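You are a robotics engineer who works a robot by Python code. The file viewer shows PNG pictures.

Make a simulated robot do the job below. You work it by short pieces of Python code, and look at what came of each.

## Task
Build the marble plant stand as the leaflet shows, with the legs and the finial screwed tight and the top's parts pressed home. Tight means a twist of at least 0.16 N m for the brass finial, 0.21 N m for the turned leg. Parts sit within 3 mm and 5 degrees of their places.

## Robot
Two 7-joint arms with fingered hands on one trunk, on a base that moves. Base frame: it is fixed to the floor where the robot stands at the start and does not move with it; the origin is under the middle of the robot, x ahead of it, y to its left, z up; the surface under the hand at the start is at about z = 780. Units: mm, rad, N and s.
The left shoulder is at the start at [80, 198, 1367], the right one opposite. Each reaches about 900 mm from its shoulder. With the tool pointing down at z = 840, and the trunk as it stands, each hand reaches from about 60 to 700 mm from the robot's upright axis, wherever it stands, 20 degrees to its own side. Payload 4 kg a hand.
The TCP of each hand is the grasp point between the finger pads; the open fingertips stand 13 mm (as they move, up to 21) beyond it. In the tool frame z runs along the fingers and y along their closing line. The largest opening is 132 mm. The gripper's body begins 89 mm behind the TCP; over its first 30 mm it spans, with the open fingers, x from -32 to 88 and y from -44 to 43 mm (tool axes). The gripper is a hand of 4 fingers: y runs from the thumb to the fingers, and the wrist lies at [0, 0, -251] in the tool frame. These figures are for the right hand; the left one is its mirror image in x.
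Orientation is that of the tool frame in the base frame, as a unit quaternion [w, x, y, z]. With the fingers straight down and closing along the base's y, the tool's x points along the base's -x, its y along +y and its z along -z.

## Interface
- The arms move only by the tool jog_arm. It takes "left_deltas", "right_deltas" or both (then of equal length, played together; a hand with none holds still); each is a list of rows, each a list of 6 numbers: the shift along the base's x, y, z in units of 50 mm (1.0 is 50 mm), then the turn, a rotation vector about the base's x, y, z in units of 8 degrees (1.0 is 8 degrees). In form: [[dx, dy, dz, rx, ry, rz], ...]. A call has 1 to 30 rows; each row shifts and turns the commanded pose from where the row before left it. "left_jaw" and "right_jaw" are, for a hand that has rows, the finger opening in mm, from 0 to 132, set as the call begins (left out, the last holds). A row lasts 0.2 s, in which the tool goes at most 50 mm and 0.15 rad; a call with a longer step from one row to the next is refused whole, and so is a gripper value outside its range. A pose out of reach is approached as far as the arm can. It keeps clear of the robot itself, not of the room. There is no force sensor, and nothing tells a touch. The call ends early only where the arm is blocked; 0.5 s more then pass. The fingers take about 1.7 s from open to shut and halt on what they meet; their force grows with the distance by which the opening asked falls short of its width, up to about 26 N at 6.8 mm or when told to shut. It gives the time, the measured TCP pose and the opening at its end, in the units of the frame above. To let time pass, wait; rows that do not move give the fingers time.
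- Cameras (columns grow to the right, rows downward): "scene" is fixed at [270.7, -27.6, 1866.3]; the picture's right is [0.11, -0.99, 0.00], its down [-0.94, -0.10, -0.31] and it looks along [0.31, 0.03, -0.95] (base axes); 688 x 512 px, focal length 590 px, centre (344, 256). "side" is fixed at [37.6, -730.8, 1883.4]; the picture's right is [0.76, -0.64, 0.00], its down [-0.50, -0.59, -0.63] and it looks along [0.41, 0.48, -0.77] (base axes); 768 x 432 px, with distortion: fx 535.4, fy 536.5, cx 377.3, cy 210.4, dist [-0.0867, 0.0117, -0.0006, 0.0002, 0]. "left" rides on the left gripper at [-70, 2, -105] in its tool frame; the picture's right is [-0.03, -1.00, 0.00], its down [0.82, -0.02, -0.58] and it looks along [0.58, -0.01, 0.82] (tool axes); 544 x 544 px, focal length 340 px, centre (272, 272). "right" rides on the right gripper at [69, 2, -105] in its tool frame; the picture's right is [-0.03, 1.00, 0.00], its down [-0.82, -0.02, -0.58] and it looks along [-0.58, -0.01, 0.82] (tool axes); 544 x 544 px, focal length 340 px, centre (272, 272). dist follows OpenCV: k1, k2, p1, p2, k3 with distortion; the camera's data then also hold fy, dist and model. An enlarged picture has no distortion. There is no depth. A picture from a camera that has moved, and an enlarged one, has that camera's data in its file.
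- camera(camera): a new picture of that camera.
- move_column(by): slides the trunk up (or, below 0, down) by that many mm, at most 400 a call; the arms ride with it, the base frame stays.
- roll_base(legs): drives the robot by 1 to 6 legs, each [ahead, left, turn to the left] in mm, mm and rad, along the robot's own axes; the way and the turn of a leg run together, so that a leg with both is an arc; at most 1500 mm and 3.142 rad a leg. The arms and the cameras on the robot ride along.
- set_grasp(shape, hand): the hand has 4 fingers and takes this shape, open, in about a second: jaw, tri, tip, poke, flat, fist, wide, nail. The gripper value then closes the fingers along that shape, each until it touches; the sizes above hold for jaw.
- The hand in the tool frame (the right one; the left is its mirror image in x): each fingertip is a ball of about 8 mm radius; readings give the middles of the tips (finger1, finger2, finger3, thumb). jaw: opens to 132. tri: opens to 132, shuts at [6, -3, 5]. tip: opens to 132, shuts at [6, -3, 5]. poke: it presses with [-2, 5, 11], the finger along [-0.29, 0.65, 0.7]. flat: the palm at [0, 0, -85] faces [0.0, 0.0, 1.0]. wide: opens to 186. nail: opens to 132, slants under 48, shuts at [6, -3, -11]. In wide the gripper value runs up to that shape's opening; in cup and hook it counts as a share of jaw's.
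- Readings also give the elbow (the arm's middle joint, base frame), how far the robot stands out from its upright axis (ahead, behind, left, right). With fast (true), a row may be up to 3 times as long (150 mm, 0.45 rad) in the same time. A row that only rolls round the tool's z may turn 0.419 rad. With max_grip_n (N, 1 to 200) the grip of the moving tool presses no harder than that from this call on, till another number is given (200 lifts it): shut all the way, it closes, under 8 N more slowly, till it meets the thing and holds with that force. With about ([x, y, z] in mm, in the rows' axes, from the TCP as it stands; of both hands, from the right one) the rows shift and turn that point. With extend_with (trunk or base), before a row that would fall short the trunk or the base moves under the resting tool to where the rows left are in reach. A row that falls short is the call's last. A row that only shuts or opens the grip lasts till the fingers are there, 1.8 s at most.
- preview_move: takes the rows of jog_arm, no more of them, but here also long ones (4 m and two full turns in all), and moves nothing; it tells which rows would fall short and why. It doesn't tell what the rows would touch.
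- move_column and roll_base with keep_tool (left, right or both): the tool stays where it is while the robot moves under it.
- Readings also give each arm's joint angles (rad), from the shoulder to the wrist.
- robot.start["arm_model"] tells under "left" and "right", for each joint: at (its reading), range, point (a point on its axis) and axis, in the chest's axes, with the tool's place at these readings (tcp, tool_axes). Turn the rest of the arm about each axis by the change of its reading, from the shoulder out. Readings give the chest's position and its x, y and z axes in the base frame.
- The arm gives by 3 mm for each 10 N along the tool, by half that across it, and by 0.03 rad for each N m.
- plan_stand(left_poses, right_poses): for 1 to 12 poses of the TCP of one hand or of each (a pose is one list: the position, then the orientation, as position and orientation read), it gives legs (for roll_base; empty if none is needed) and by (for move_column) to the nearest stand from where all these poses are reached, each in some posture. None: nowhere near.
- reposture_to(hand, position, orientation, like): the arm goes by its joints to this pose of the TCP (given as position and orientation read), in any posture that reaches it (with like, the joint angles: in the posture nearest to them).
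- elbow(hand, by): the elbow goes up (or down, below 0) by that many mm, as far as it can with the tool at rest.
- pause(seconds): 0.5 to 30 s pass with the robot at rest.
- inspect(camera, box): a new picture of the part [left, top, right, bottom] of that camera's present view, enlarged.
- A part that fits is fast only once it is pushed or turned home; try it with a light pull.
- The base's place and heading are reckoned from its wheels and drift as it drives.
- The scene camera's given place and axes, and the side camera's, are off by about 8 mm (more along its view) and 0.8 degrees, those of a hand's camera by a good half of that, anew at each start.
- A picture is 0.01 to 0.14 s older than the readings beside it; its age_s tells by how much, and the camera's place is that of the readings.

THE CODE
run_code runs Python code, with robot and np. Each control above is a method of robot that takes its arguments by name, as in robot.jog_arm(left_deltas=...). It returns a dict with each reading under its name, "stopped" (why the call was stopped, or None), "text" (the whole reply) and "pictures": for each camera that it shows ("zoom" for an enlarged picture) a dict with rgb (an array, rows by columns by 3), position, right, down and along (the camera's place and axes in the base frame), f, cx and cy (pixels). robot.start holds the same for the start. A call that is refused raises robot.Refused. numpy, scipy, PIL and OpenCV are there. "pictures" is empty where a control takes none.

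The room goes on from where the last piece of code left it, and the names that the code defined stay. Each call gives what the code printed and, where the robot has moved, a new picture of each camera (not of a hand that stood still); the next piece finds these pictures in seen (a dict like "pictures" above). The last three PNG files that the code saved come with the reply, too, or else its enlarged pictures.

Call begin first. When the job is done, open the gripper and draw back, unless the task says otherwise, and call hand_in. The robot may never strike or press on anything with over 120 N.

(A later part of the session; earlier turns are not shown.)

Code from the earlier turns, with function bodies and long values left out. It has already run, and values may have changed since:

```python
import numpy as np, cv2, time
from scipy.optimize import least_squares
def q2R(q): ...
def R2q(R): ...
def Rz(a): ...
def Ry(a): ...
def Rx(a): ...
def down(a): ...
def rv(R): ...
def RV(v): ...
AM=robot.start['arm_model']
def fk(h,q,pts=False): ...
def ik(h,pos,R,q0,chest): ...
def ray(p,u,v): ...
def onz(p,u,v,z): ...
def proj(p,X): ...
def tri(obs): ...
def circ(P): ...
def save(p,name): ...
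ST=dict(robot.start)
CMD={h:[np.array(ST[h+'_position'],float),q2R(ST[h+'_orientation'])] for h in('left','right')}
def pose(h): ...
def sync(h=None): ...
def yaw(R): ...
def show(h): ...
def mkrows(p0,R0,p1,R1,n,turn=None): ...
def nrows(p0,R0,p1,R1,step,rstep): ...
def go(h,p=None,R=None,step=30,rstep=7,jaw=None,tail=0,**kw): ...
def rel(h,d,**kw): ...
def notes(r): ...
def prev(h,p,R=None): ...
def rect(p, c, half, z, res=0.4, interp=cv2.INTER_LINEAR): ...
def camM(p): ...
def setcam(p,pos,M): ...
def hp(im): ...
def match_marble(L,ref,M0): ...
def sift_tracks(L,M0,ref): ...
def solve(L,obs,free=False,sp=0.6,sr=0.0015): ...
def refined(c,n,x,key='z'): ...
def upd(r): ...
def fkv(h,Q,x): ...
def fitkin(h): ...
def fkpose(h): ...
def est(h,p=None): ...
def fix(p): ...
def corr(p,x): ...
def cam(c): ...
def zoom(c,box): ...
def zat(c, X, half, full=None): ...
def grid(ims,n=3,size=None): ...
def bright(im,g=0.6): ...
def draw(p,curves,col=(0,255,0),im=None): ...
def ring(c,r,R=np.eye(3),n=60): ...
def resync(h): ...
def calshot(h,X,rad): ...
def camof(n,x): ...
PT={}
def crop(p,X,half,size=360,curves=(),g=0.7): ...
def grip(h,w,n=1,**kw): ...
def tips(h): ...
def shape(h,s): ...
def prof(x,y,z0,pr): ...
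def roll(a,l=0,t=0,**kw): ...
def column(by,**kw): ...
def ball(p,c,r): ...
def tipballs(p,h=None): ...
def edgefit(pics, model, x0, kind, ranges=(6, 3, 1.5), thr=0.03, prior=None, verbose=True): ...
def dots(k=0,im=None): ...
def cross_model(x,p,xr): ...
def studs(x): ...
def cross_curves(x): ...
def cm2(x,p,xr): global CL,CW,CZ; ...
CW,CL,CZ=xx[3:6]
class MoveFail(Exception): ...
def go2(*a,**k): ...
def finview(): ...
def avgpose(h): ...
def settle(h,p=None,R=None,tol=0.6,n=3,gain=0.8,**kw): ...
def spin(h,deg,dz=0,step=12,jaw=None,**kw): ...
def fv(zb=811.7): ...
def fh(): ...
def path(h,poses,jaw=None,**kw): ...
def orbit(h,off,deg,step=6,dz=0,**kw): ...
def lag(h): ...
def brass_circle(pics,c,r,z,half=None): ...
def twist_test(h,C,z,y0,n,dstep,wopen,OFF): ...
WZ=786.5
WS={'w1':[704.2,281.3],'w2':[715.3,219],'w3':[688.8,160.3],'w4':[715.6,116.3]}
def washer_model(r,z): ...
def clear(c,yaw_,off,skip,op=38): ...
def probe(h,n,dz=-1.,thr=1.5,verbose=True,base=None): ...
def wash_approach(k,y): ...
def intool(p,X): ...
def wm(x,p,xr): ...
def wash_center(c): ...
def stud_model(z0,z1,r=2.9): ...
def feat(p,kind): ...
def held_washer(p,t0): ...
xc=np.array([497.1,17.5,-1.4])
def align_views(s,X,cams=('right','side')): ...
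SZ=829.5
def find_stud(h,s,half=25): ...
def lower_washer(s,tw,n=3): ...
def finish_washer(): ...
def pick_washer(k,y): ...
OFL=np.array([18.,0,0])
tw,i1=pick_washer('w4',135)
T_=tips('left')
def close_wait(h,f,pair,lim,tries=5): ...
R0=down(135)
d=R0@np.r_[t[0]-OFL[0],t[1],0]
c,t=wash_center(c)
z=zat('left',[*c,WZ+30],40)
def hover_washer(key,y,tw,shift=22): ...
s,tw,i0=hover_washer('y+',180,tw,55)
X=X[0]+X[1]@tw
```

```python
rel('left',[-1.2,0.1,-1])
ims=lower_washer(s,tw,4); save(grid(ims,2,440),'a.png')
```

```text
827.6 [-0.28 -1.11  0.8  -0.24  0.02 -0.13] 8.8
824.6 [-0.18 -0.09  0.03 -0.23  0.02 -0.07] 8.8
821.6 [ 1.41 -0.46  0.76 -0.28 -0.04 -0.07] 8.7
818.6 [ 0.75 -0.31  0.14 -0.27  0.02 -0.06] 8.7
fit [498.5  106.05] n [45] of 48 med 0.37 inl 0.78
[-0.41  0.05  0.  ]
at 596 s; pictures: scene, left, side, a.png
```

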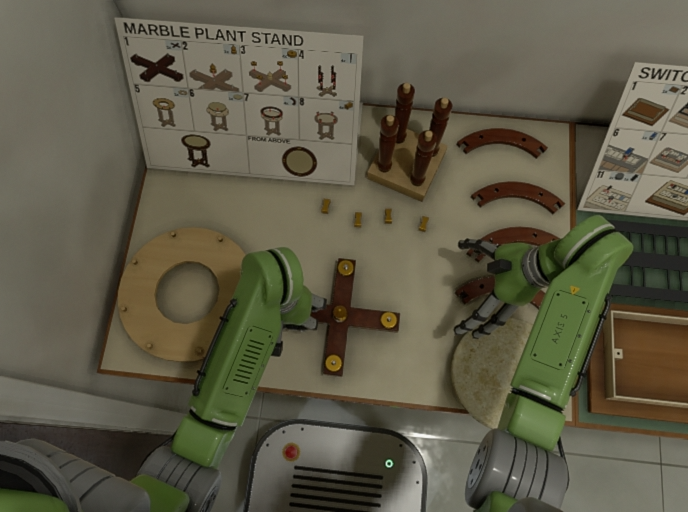

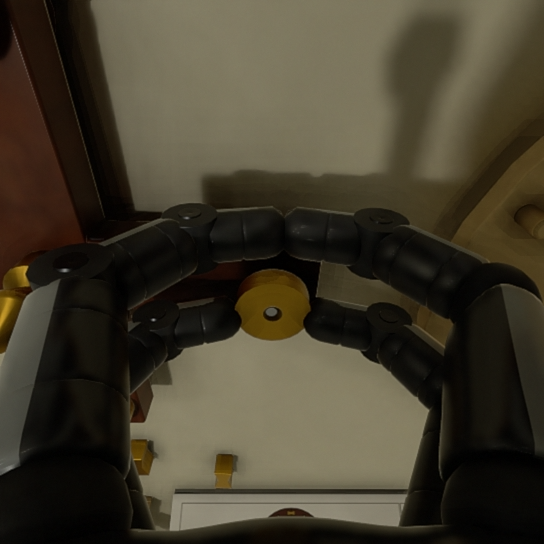

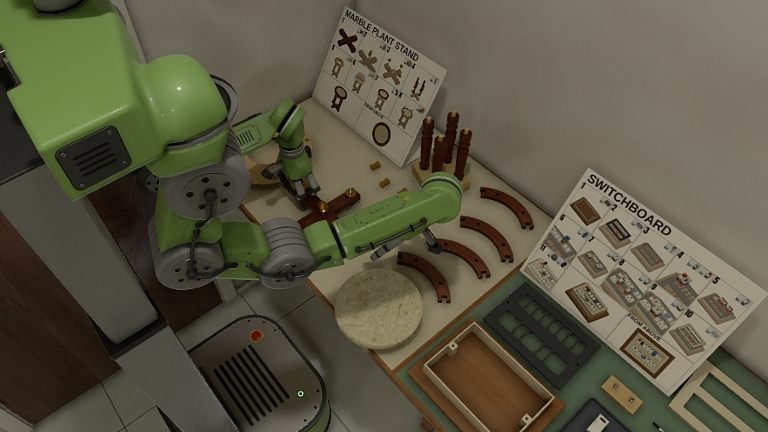

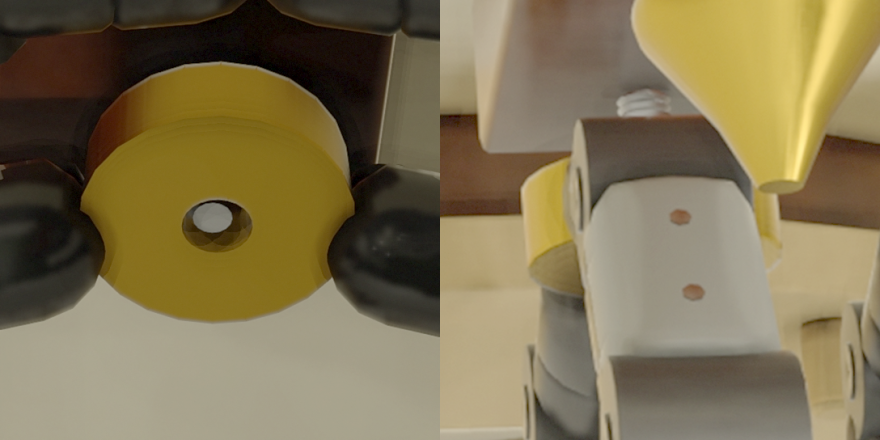

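```python
finish_washer(); rel('left',[0,0,40]); shape('left','jaw')
go('left',[520,250,980],down(180))
go('right',[540,-180,980],down(45),jaw=30); go('right',[560,-150,1060],down(0))
i0=bright(zat('side',[498,18,820],130)); 
print(ST['chest position'],ST['trunk travel left (down, up)'])
roll(80); show('right'); show('left')
LG={k:PT[k][:2].copy() for k in 'ABCD'}
print(prev('right',[*LG['B'],1030],down(0)),prev('right',[*LG['D'],1030],down(0)))
save(i0,'a.png')
```

```text
probe cmd z 807.5 [1.5 0.9 1.  0.6 1.3]
[103.1, -0.4, 1389.3] [-793.0, 47.0]
base [176.6, -0.5, -0.0] []
right pos [ 644.5 -149.4 1058.6] yaw -0.2 zax [-0.002, -0.004, -1.0] err [-0.09 -0.53  1.46] rot err(deg) [-0.09  0.07  0.02] w 30.0 q [-0.134, -0.433, 1.559, 0.944, 1.824, 2.882, 0.391]
left pos [603.7 248.2 979.2] yaw -179.9 zax [-0.008, -0.004, -1.0] err [-0.17 -0.74  0.81] rot err(deg) [-0.08  0.14 -0.13] w 132.0 q [0.155, -0.483, 1.14, 1.372, 1.955, 2.744, 0.236]
/4 every row is in reach /5 every row is in reach
at 619 s; pictures: scene, right, left, side, a.png
```

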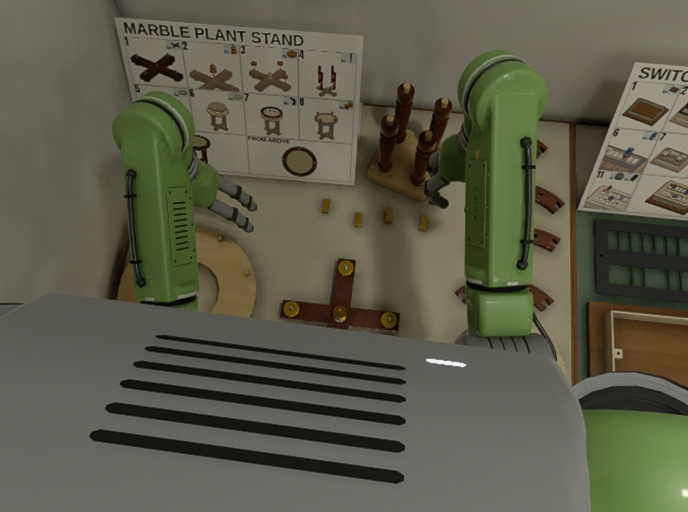

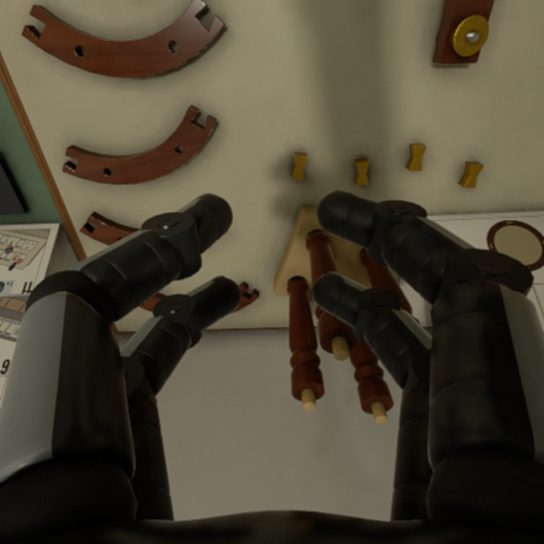

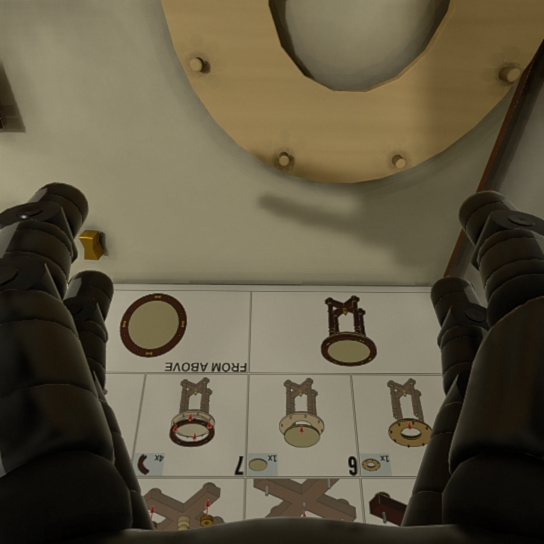

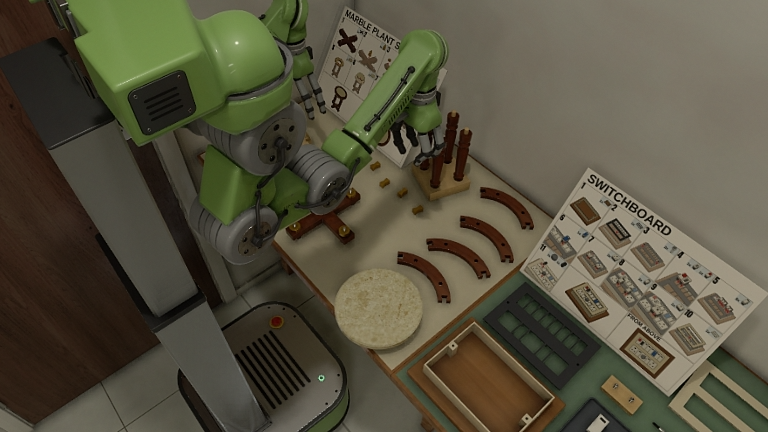

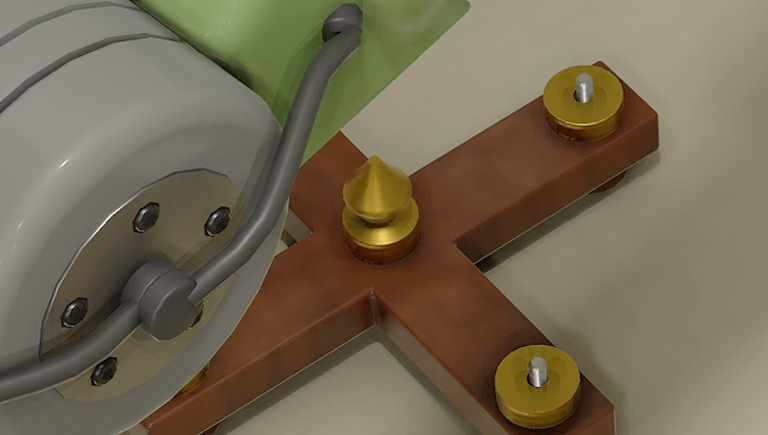

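```python
c=LG['B']
settle('right',[*c,1030],down(30)); za=zat('right',[*c,975],40)
settle('right',[*c,1015],down(-19)); zb=zat('right',[*c,975],40); show('right')
def headc(c,zs=972,r=15.3): return [ring([*c,987],5),ring([*c,zs],r),ring([*c,zs],6),ring([*c,zs-22],r)]
save(grid([draw(p,headc(c),im=bright(p)) for p in(za,zb)]),'a.png')
```

```text
right pos [ 779.3 -101.6 1016.8] yaw -18.9 zax [0.0, 0.0, -1.0] err [-0.47  0.97  1.8 ] rot err(deg) [0.   0.   0.11] w 29.8 q [-0.187, 0.396, 0.677, 0.887, 2.105, 2.562, 1.051]
at 627 s; pictures: scene, right, left, side, a.png
```

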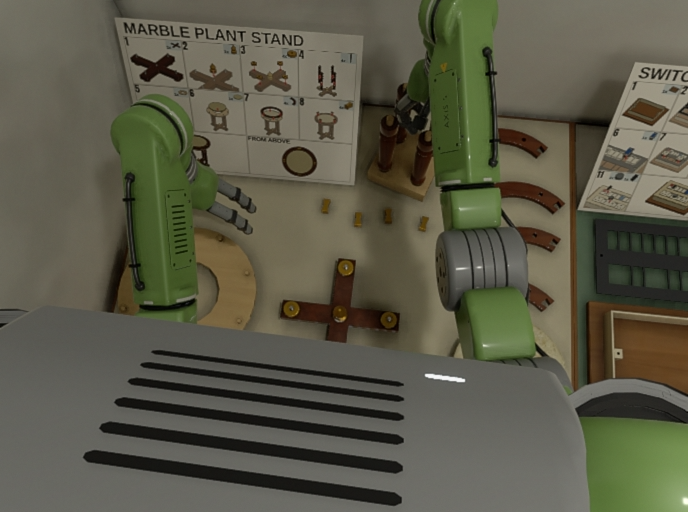

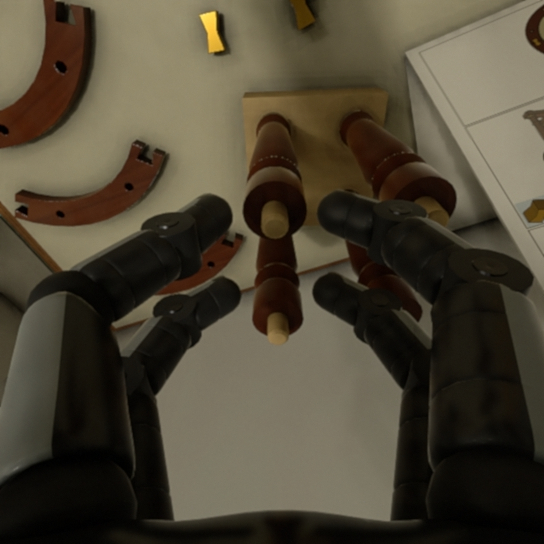

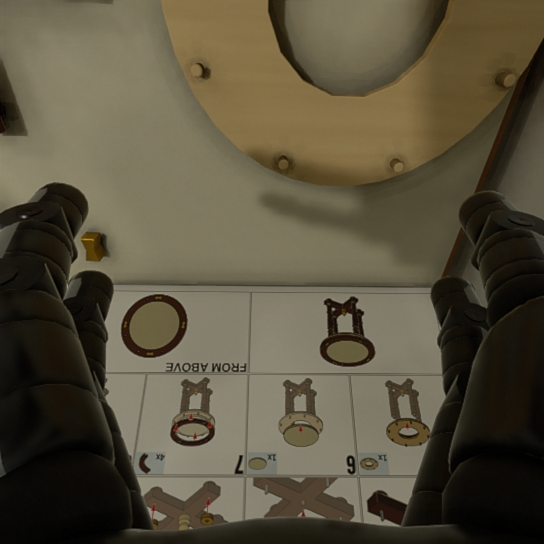

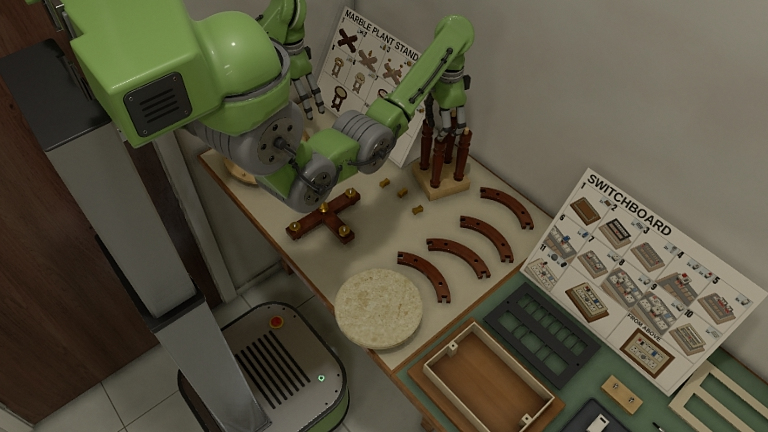

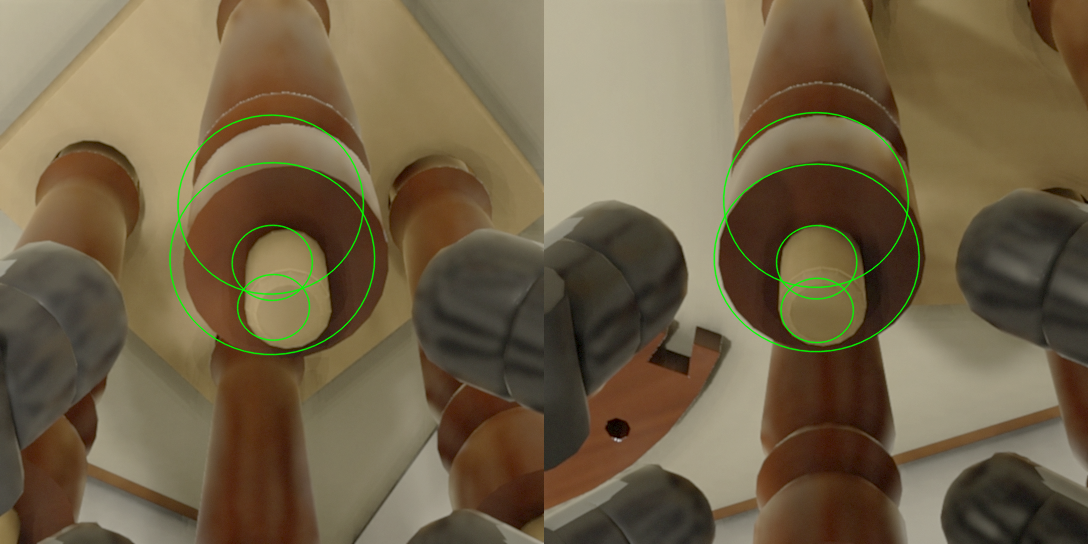

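```python
lib=r'''
def cyl_model(r,z0,z1,m=32):
    a=np.linspace(0,2*np.pi,m,endpoint=False); N=np.c_[np.cos(a),np.sin(a),0*a]; Tn=np.c_[-np.sin(a),np.cos(a),0*a]
    def mm(x,p,xr):
        vis=((p['position']-np.r_[xr[:2],z1]-r*N)*N).sum(1)>0; dz=x[2] if len(x)>2 else 0
        X=np.r_[x[:2],z1+dz]+r*N; X[vis,2]=z0+dz
        return X,N,Tn
    return mm
'''
open('lib17.py','w').write(lib); exec(lib)
print(tri([(za,287,313),(zb,276,312)]))
x=edgefit([za,zb],cyl_model(6,972,985.5),[*c,0],'light',ranges=(4,2,1),thr=.05); i0=dots(1)
x=edgefit([zb],cyl_model(6,972+x[2],985.5+x[2]),x[:2],'light',ranges=(2,1),thr=.05); c=x[:2]
settle('right',[*c,995],None,step=10); settle('right',[*c,966],None,step=8)
z=zat('right',[*c,975],40); x=edgefit([z],cyl_model(6,972,985.5),c,'light',ranges=(3,1),thr=.05); print(intool(z,[*x,972]))
save(grid([i0,draw(z,tipballs(z),im=dots())]),'a.png')
```

```text
(array([ 777.98, -101.55,  990.93]), [0.06, 0.06])
fit [ 778.14 -101.3     3.95] n [32, 32] of 32 med 0.10 inl 1.00
fit [ 778.29 -101.3 ] n [32] of 32 med 0.05 inl 1.00
fit [ 781.14 -101.68] n [32] of 32 med 0.15 inl 0.97
[-2.36  0.54 -5.91]
at 631 s; pictures: scene, right, side, a.png
```

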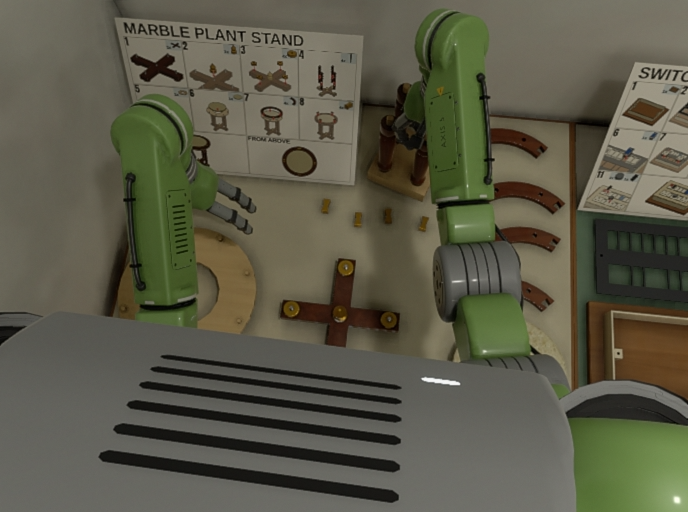

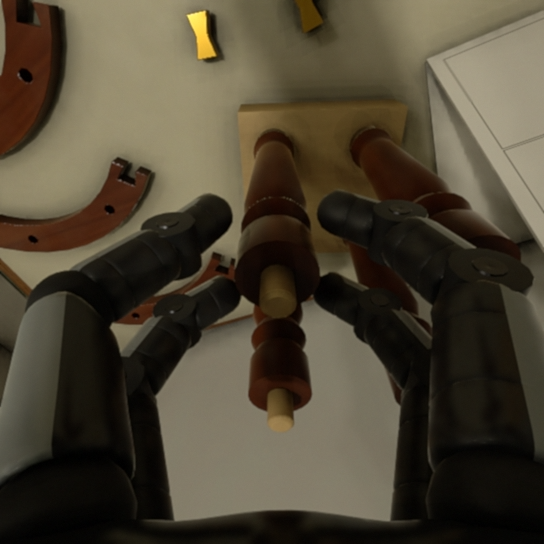

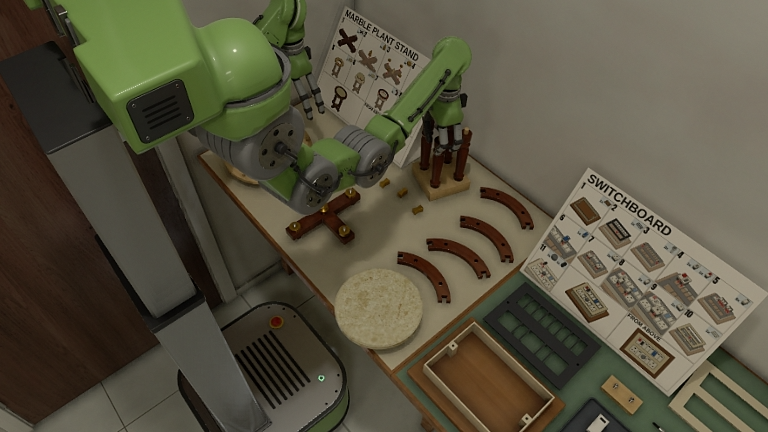

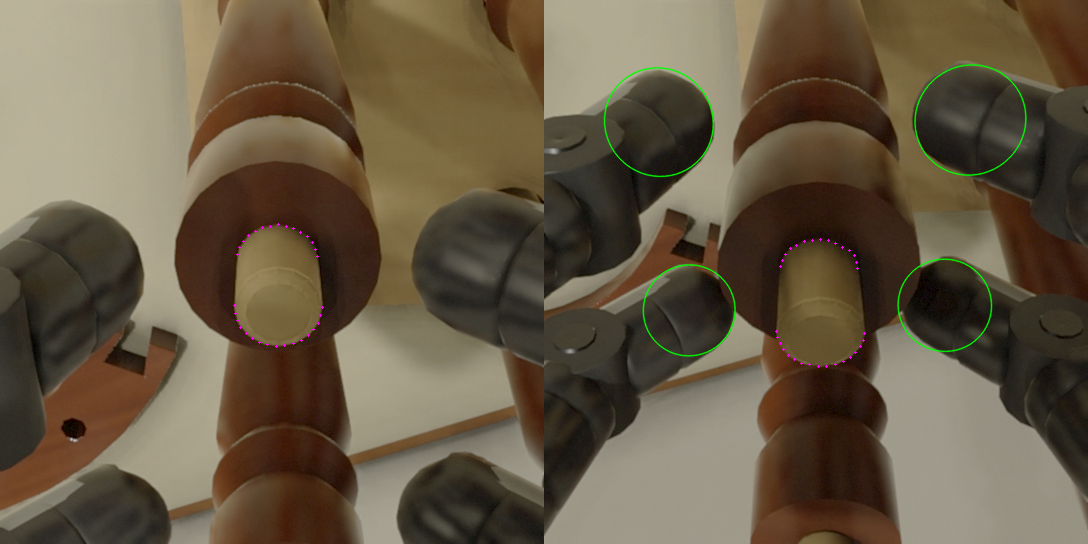

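```python
x=edgefit([za,zb,z],cyl_model(6,972,985.5),[*c,2],'light',ranges=(4,2,1),thr=.05); print(intool(z,[*x[:2],972+x[2]]))
zf=zat('right',[*c,815],40)
save(draw(zf,[ring([*x[:2],810.3],13.5),ring([*x[:2],821],13.5)],im=bright(zf)),'a.png')
```

```text
fit [ 778.33 -101.15    3.39] n [32, 32, 32] of 32 med 0.14 inl 0.96
[ 0.46  0.13 -9.31]
at 631 s; pictures: a.png
```

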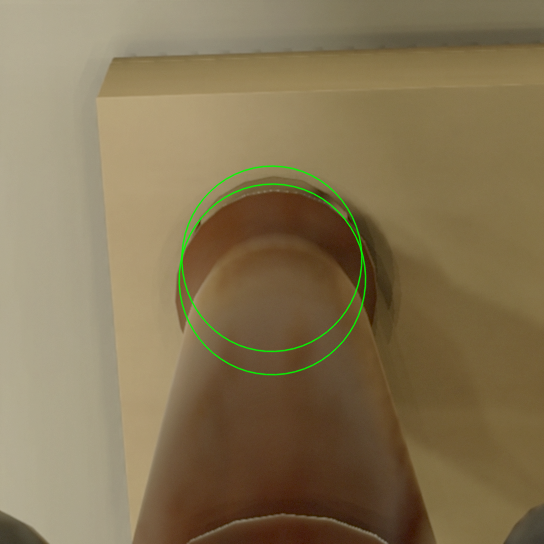

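```python
rel('right',[0.3,0,1])
grip('right',0,n=4,max_grip_n=14); print(ST['right_width'],tips('right').tolist(),lag('right'))
z0=zat('right',[*c,930],75)
rel('right',[0,0,10],step=4); print(ST['right_width'],tips('right').tolist(),lag('right'))
rel('right',[0,0,40],step=8); print(ST['right_width'],tips('right').tolist(),lag('right'))
z1=zat('right',[*c,980],75); sd_=zat('side',[*c,850],70)
save(grid([bright(z0),bright(z1),crop(sd_,[*c,835],45,544)]),'a.png')
```

```text
6.4 [[17.4, 10.1, 4.2], [-18.3, 6.5, 3.7], [-17.8, -9.5, 3.6], [19.1, -9.4, 3.8]] [-0.07  0.4  -0.66  0.02 -0.06  0.38]
5.7 [[17.4, 10.1, 4.2], [-18.3, 6.5, 3.7], [-17.5, -8.1, 3.0], [20.2, -9.4, 3.5]] [-0.03 -0.22  0.36 -0.01 -0.11  0.25]
5.8 [[17.8, 8.5, 3.7], [-18.0, 5.1, 3.6], [-17.8, -6.5, 3.8], [19.8, -8.4, 3.8]] [ 0.46 -1.79  0.33  0.05 -0.2   0.31]
at 636 s; pictures: scene, right, side, a.png
```

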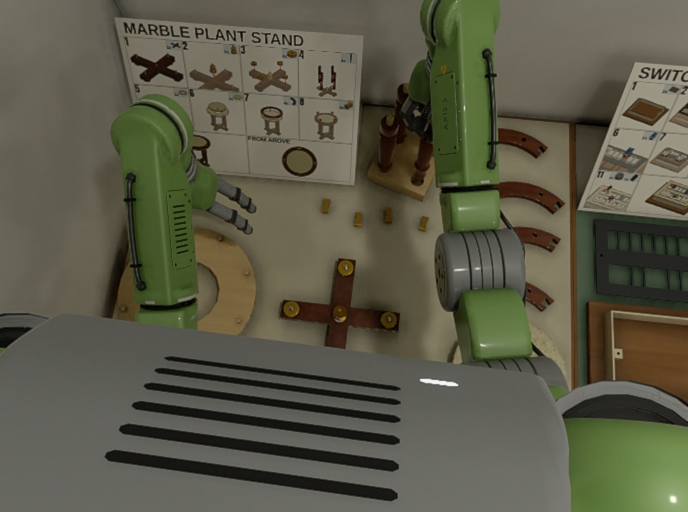

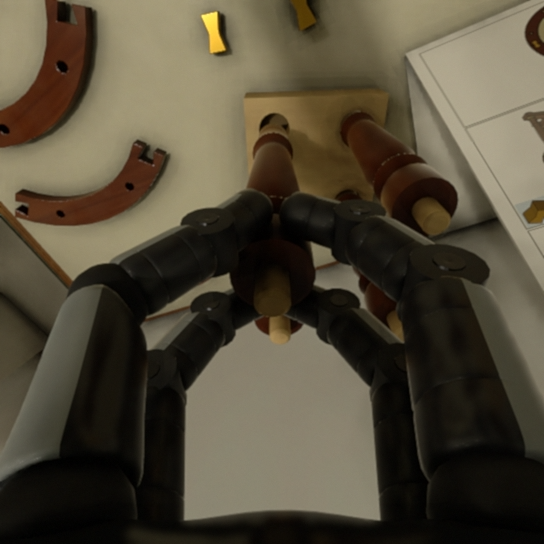

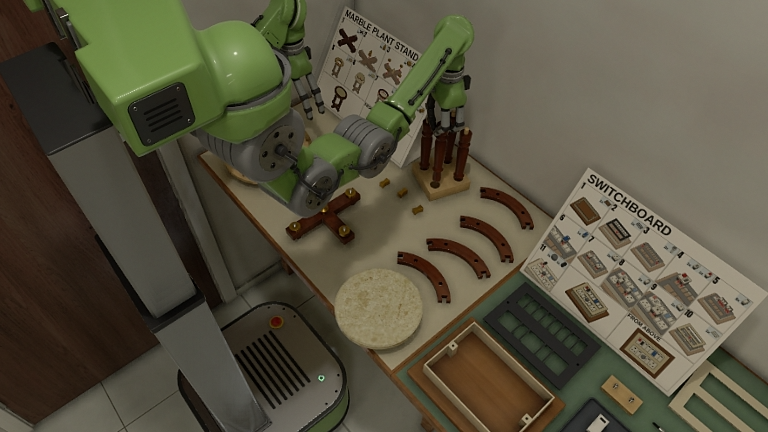

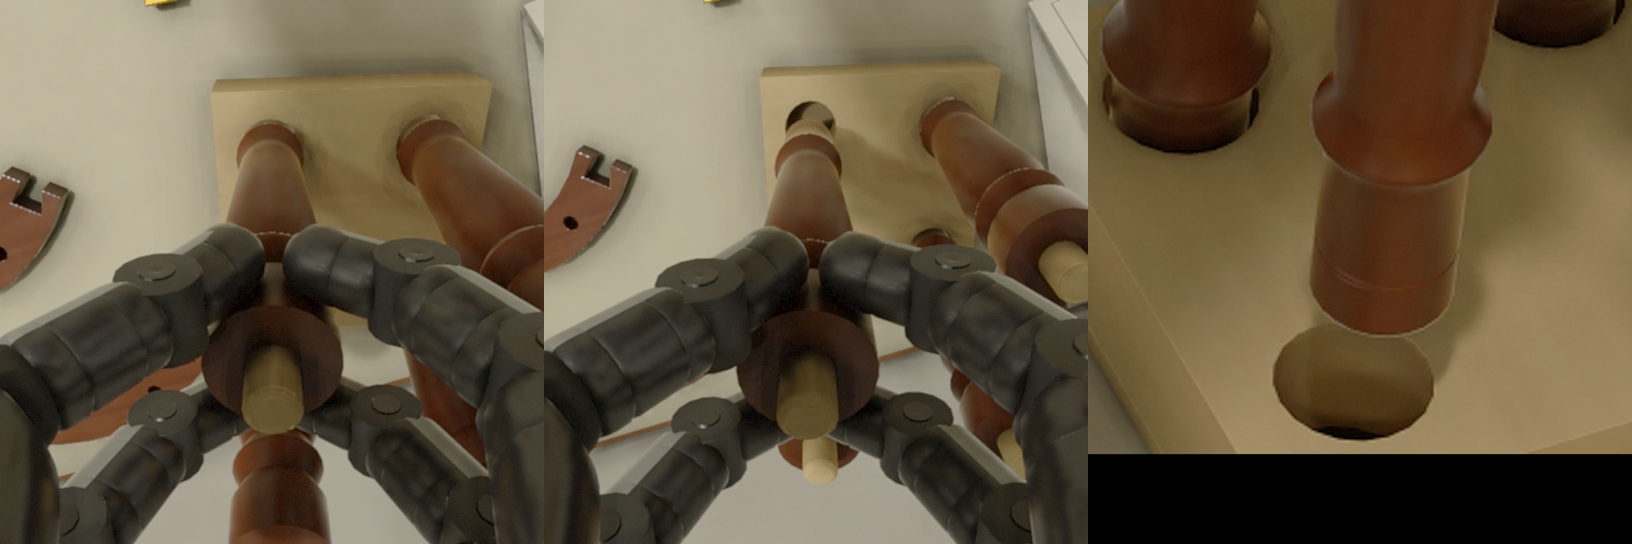

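```python
go('right',[740,-110,1065],None,step=15)
def margin(h,P,R,b,cz,q0):
    rg=np.array(AM[h]['range']); best=-9
    for seed in q0:
        def f(q):
            p,Rt=fk(h,q); m=np.minimum(q-rg[:,0],rg[:,1]-q); return np.r_[p+[b+2,0,cz]-P,200*rv(Rt@R.T),0.3*np.exp(-4*m[:6])]
        s=least_squares(f,np.clip(seed,rg[:,0]+.01,rg[:,1]-.01),bounds=(rg[:,0],rg[:,1])); e=np.linalg.norm(s.fun[:6])
        m=np.minimum(s.x-rg[:,0],rg[:,1]-s.x)[:6].min() if e<0.5 else -e/100
        best=max(best,m)
    return round(best,2)
ql=[np.array([0.05,-0.3,0.48,1.57,2.8,2.17,-0.7])]; qr=[np.array([-0.5,-0.3,1.3,1.0,2.0,2.6,0.5])]
for b in(0,40,80):
  for cz in(1366,1400,1430):
    print(b,cz,'left',[margin('left',[499,100,805],Rx(-t)@down(90),b,cz,ql) for t in(15,21,27)],'right',[margin('right',[*studs(xc)[k][:2],z],down(0),b,cz,qr) for k in('x+','y-','x-','y+') for z in(1005,1060)])
```

```text
0 1366 left [np.float64(0.14), np.float64(0.03), np.float64(-0.12)] right [np.float64(0.47), np.float64(0.36), np.float64(0.28), np.float64(0.08), np.float64(0.19), np.float64(-0.02), np.float64(0.44), np.float64(0.32)]
0 1400 left [np.float64(0.06), np.float64(-0.07), np.float64(-0.24)] right [np.float64(0.53), np.float64(0.43), np.float64(0.37), np.float64(0.21), np.float64(0.31), np.float64(0.11), np.float64(0.5), np.float64(0.39)]
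0 1430 left [np.float64(0.0), np.float64(-0.18), np.float64(-0.36)] right [np.float64(0.55), np.float64(0.49), np.float64(0.46), np.float64(0.3), np.float64(0.4), np.float64(0.23), np.float64(0.55), np.float64(0.46)]
40 1366 left [np.float64(0.17), np.float64(0.06), np.float64(-0.08)] right [np.float64(0.43), np.float64(0.31), np.float64(0.2), np.float64(-0.02), np.float64(0.14), np.float64(-0.13), np.float64(0.39), np.float64(0.25)]
40 1400 left [np.float64(0.09), np.float64(-0.03), np.float64(-0.2)] right [np.float64(0.5), np.float64(0.38), np.float64(0.31), np.float64(0.11), np.float64(0.27), np.float64(0.04), np.float64(0.47), np.float64(0.33)]
40 1430 left [np.float64(0.02), np.float64(-0.13), np.float64(-0.31)] right [np.float64(0.55), np.float64(0.45), np.float64(0.41), np.float64(0.23), np.float64(0.37), np.float64(0.18), np.float64(0.53), np.float64(0.41)]
80 1366 left [np.float64(0.18), np.float64(0.07), np.float64(-0.05)] right [np.float64(0.36), np.float64(0.23), np.float64(0.13), np.float64(-0.14), np.float64(0.1), np.float64(-0.18), np.float64(0.32), np.float64(0.15)]
80 1400 left [np.float64(0.1), np.float64(-0.01), np.float64(-0.17)] right [np.float64(0.45), np.float64(0.31), np.float64(0.27), np.float64(0.03), np.float64(0.24), np.float64(0.0), np.float64(0.41), np.float64(0.26)]
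80 1430 left [np.float64(0.04), np.float64(-0.11), np.float64(-0.28)] right [np.float64(0.52), np.float64(0.39), np.float64(0.36), np.float64(0.17), np.float64(0.34), np.float64(0.14), np.float64(0.49), np.float64(0.34)]
at 638 s; pictures: scene, right, side
```

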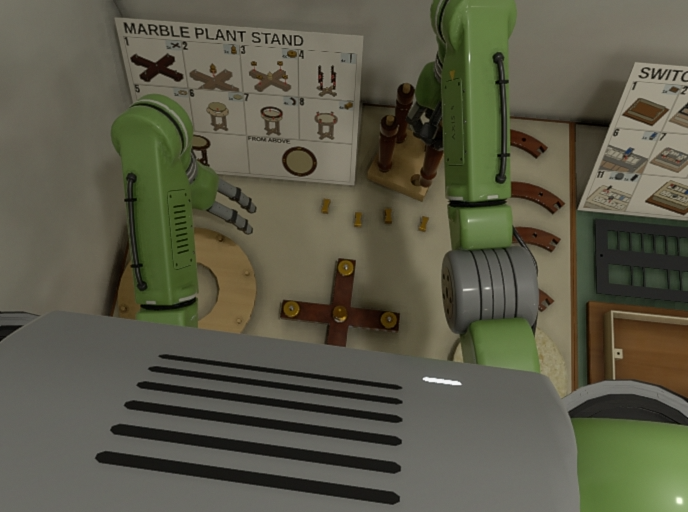

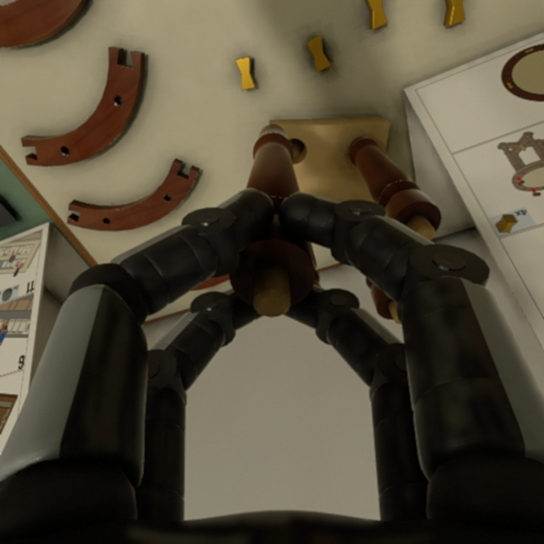

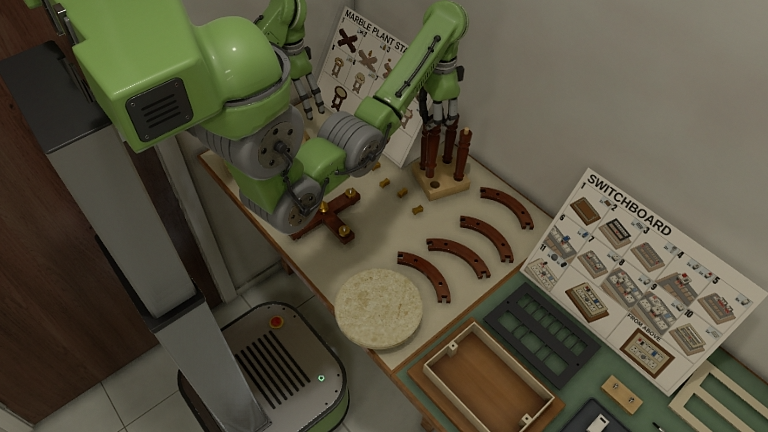

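```python
roll(-137); print(ST['chest position'],ST['right_elbow'],ST['left_elbow'])
RL=Rx(-17)@down(90)
go('left',[500,150,930],down(120),jaw=58); settle('left',[499,115,875],RL); show('left')
p=cam('left'); xl=edgefit([p],cross_model,xc,'red',prior=[10,10,3]); 
save(draw(p,cross_curves(xl),im=dots()),'a.png'); print(prev('left',[499,100,806],RL),ST['chest position'])
```

```text
base [43.4, -1.2, -0.006] []
[46.6, -1.0, 1382.7] [323.6, -163.1, 1205.8] [182.0, 206.2, 1124.5]
left pos [499.1 114.4 874.2] yaw 90.0 zax [-0.001, -0.298, -0.955] err [ 0.1 -0.6 -0.8] rot err(deg) [-0.33  0.08 -0.01] w 57.5 q [-0.019, -0.3, 0.803, 1.267, 2.681, 2.187, -0.689]
fit [497.29  19.34  -0.25] n [82] of 114 med 0.33 inl 0.58
/2 every row is in reach [50.8, 0.3, 1381.6]
at 645 s; pictures: scene, right, left, side, a.png
```

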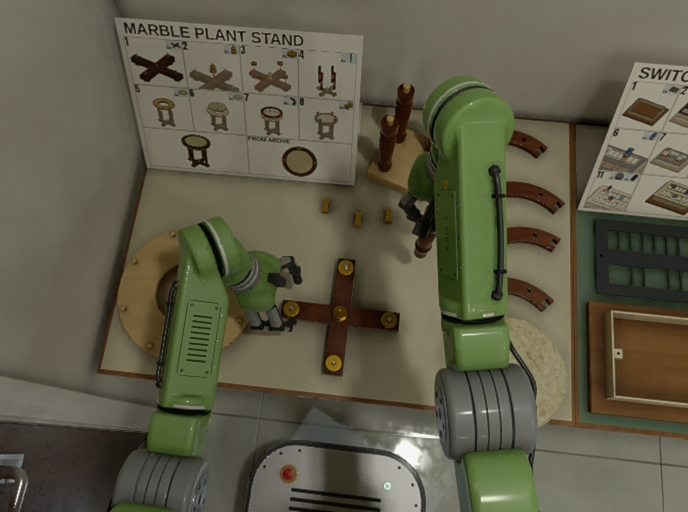

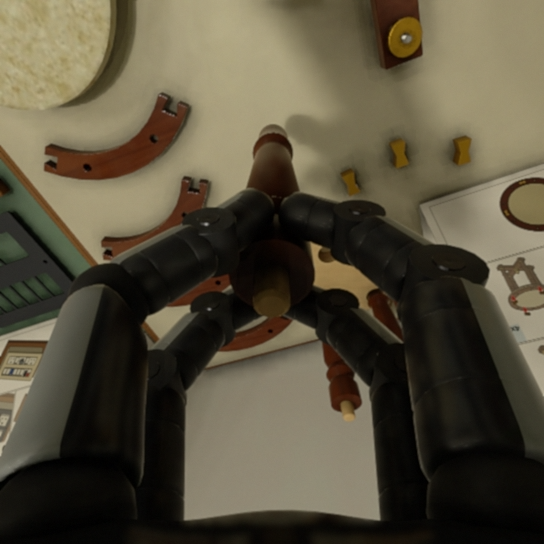

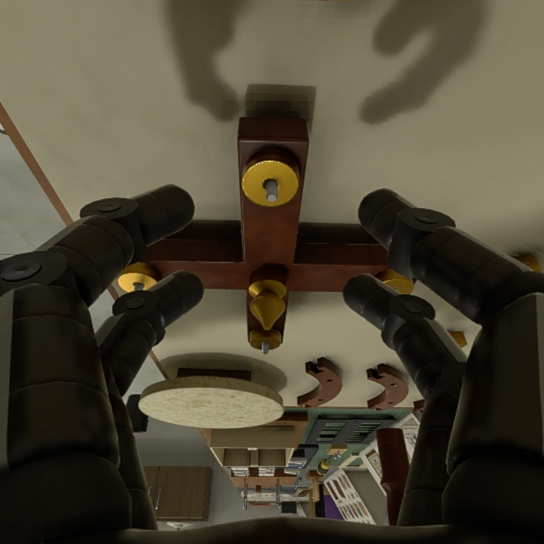

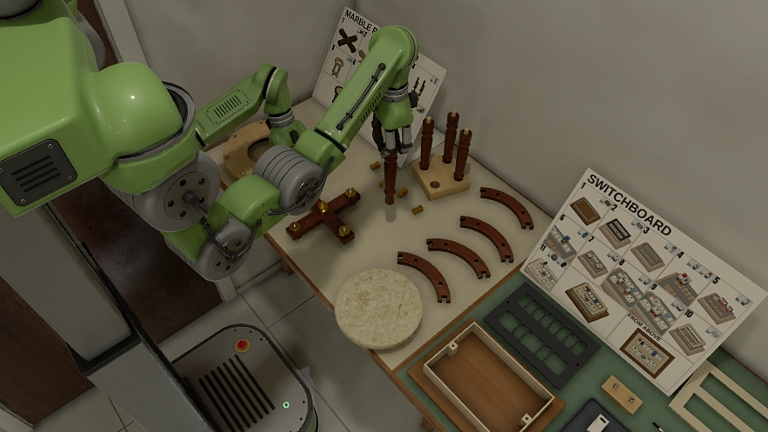

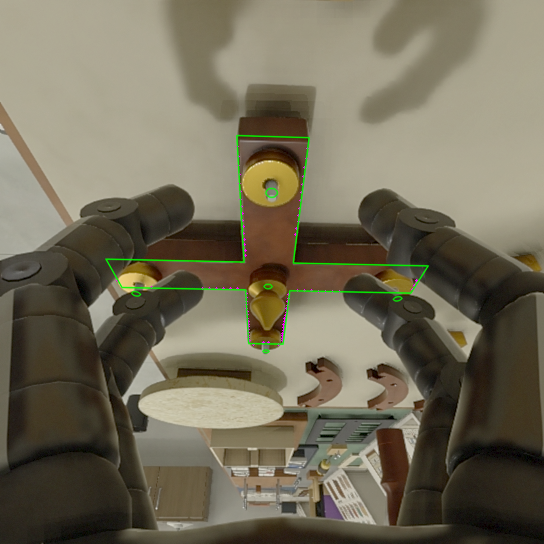

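```python
xc=xl.copy(); s=studs(xc)['x+'][:2]
go('left',[s[0],140,890],Rx(-22)@down(90),jaw=110)
LB=182.
go('right',[s[0]+25,s[1],1060],down(0),step=20); settle('right',[s[0]+22,s[1],SZ+8+LB],down(0),step=10); show('right')
WT=CZ+8
def find_stud2(h,s,half=22):
    z=zat(h,np.r_[s,825],half); s2=edgefit([z],stud_model(822,SZ-1.2),s,'-rb',ranges=(5,2,.8),prior=[8,8]); return s2,draw(z,[ring([*s2,SZ],2.3),ring([*s2,WT],3)],im=dots())
sr,i0=find_stud2('right',s)
P,R=avgpose('right'); F=P+R@[0,0,LB]
zf=zat('right',F+[0,0,10],30); zl=zat('left',F+[-10,0,0],40)
def footc(F,R=np.eye(3)): return [ring(F,12),ring(F+[0,0,10],12),ring(F+[0,0,39],14.5)]
save(grid([i0,draw(zf,footc(F),im=bright(zf)),draw(zl,footc(F)+[ring([*sr,SZ],2.3)],im=bright(zl))]),'a.png')
```

```text
right pos [ 607.6   19.2 1020.5] yaw 0.0 zax [0.002, 0.002, -1.0] err [1.21 0.24 1.  ] rot err(deg) [ 0.11 -0.11  0.  ] w 5.6 q [-0.428, 0.323, 0.96, 0.646, 2.166, 2.489, 1.021]
fit [586.74  17.73] n [25] of 25 med 0.15 inl 0.85
at 652 s; pictures: scene, right, left, side, a.png
```

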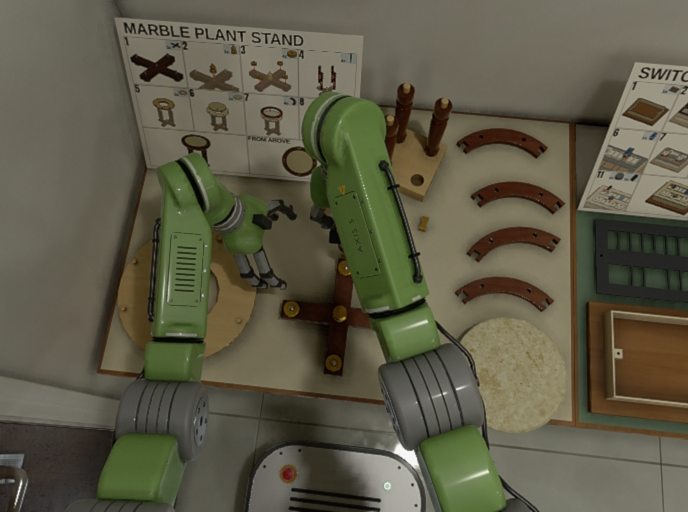

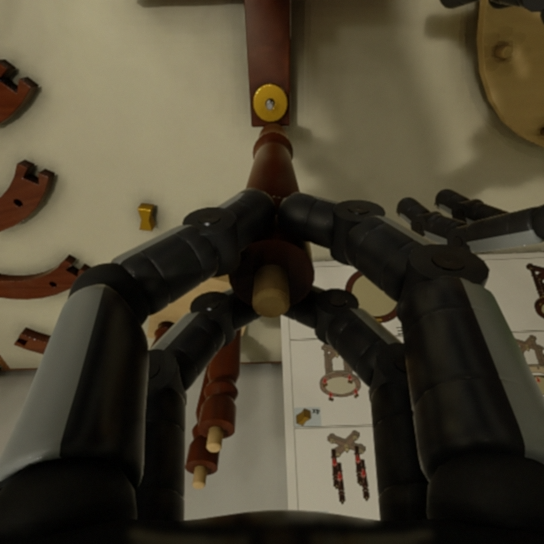

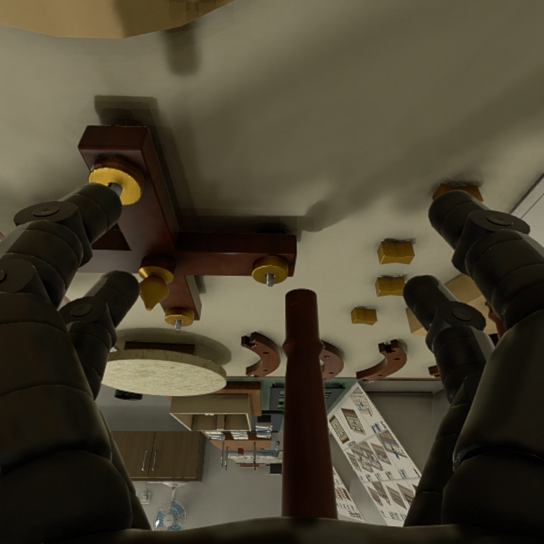

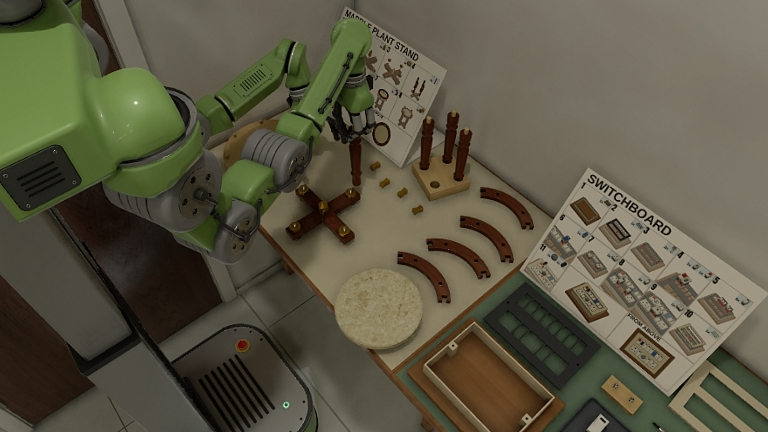

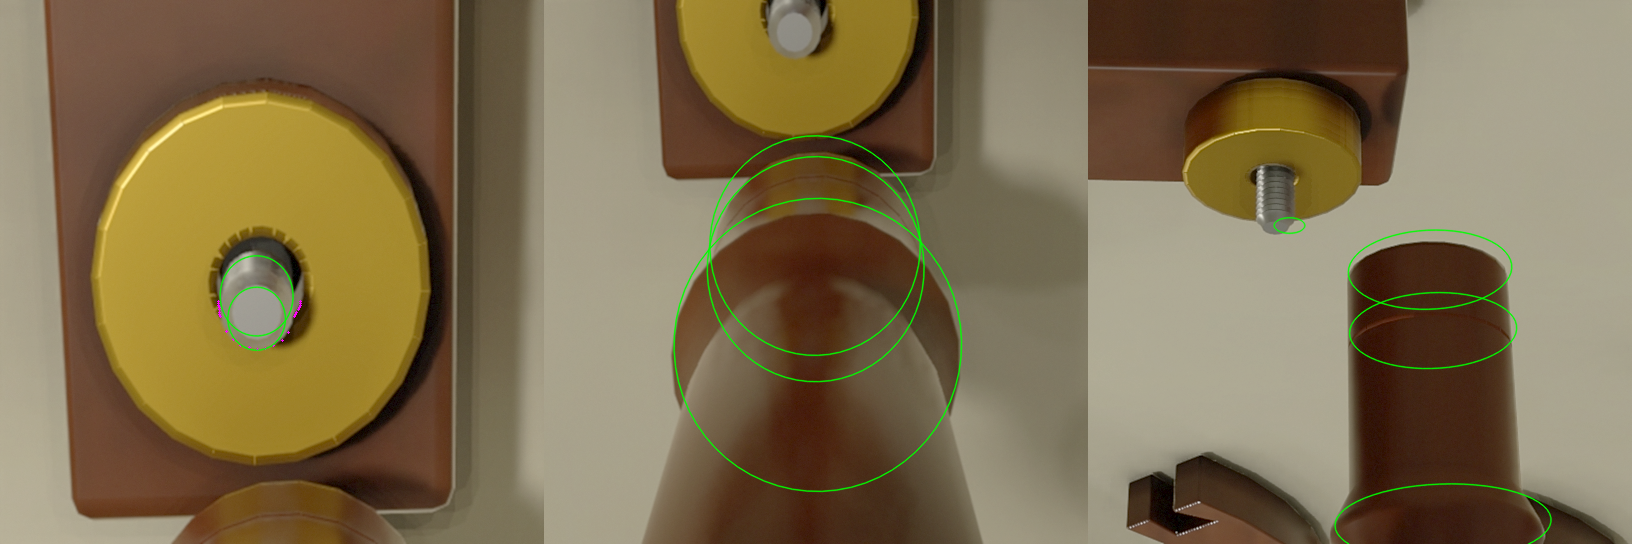

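```python
lib=r'''
def sil_model(r,z0,z1,n=10):
    def m(x,p,xr):
        d=np.r_[xr[:2],0]-p['position']; d[2]=0; d/=np.linalg.norm(d); s=np.array([-d[1],d[0],0]); zs=np.linspace(z0,z1,n)
        X=[np.r_[x[:2],z]+k*(r+x[2])*s for k in(-1,1) for z in zs]; N=[k*s for k in(-1,1) for z in zs]
        return np.array(X),np.array(N),np.array([[0,0,1.]]*2*n)
    return m
def lateral(p,c,r,z0,z1,kind,ranges=(4,1.5,.8),thr=.02):
    x=edgefit([p],sil_model(r,z0,z1),[*c[:2],0],kind,ranges=ranges,prior=[6,6,.6],thr=thr,verbose=False)
    d=np.r_[c[:2],0]-p['position']; d[2]=0; d/=np.linalg.norm(d); s=np.array([-d[1],d[0]])
    return s,float(s@x[:2]),x[2],len(edgefit.last[0][1])
'''
open('lib18.py','w').write(lib); exec(lib)
LB=180.5; tf=np.array([-1.9,0,LB])
def foot_offset(s,cams=('left','side')):
    P,R=avgpose('right'); F=P+R@tf; A=[];b=[];ims=[]
    for c_ in cams:
        z=crop(zat(c_,np.r_[s,835],35),np.r_[s,835],28,440,g=1)
        n1,a1,dr1,k1=lateral(z,F,11.8,F[2]+3,F[2]+22,'red'); im=dots()
        n2,a2,dr2,k2=lateral(z,s,2.9,WT+1.5,WT+5.5,'-rb',ranges=(3.5,1.2,.8)); im=dots(im=im); ims.append(im)
        off=a1-n1@s-(a2-n2@s); print(c_,'dir',n1,'foot-stud %.2f'%off,'dr %.2f %.2f'%(dr1,dr2),k1,k2); A.append(n1); b.append(off)
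    d=np.linalg.lstsq(np.array(A),np.array(b),rcond=None)[0]; print('offset',d,'own estimate',F[:2]-s,'foot z',F[2].round(1)); return d,ims
R0=down(0); settle('right',np.r_[sr,SZ+4]-R0@tf,R0,step=8)
d,ims=foot_offset(sr); save(grid(ims),'a.png')
```

```text
left dir [1.   0.03] foot-stud 0.97 dr -0.82 0.10 20 20
side dir [-0.81  0.59] foot-stud -2.21 dr -2.52 -0.20 15 12
offset [ 1.04 -2.31] own estimate [0.44 0.42] foot z 833.1
at 653 s; pictures: scene, right, side, a.png
```

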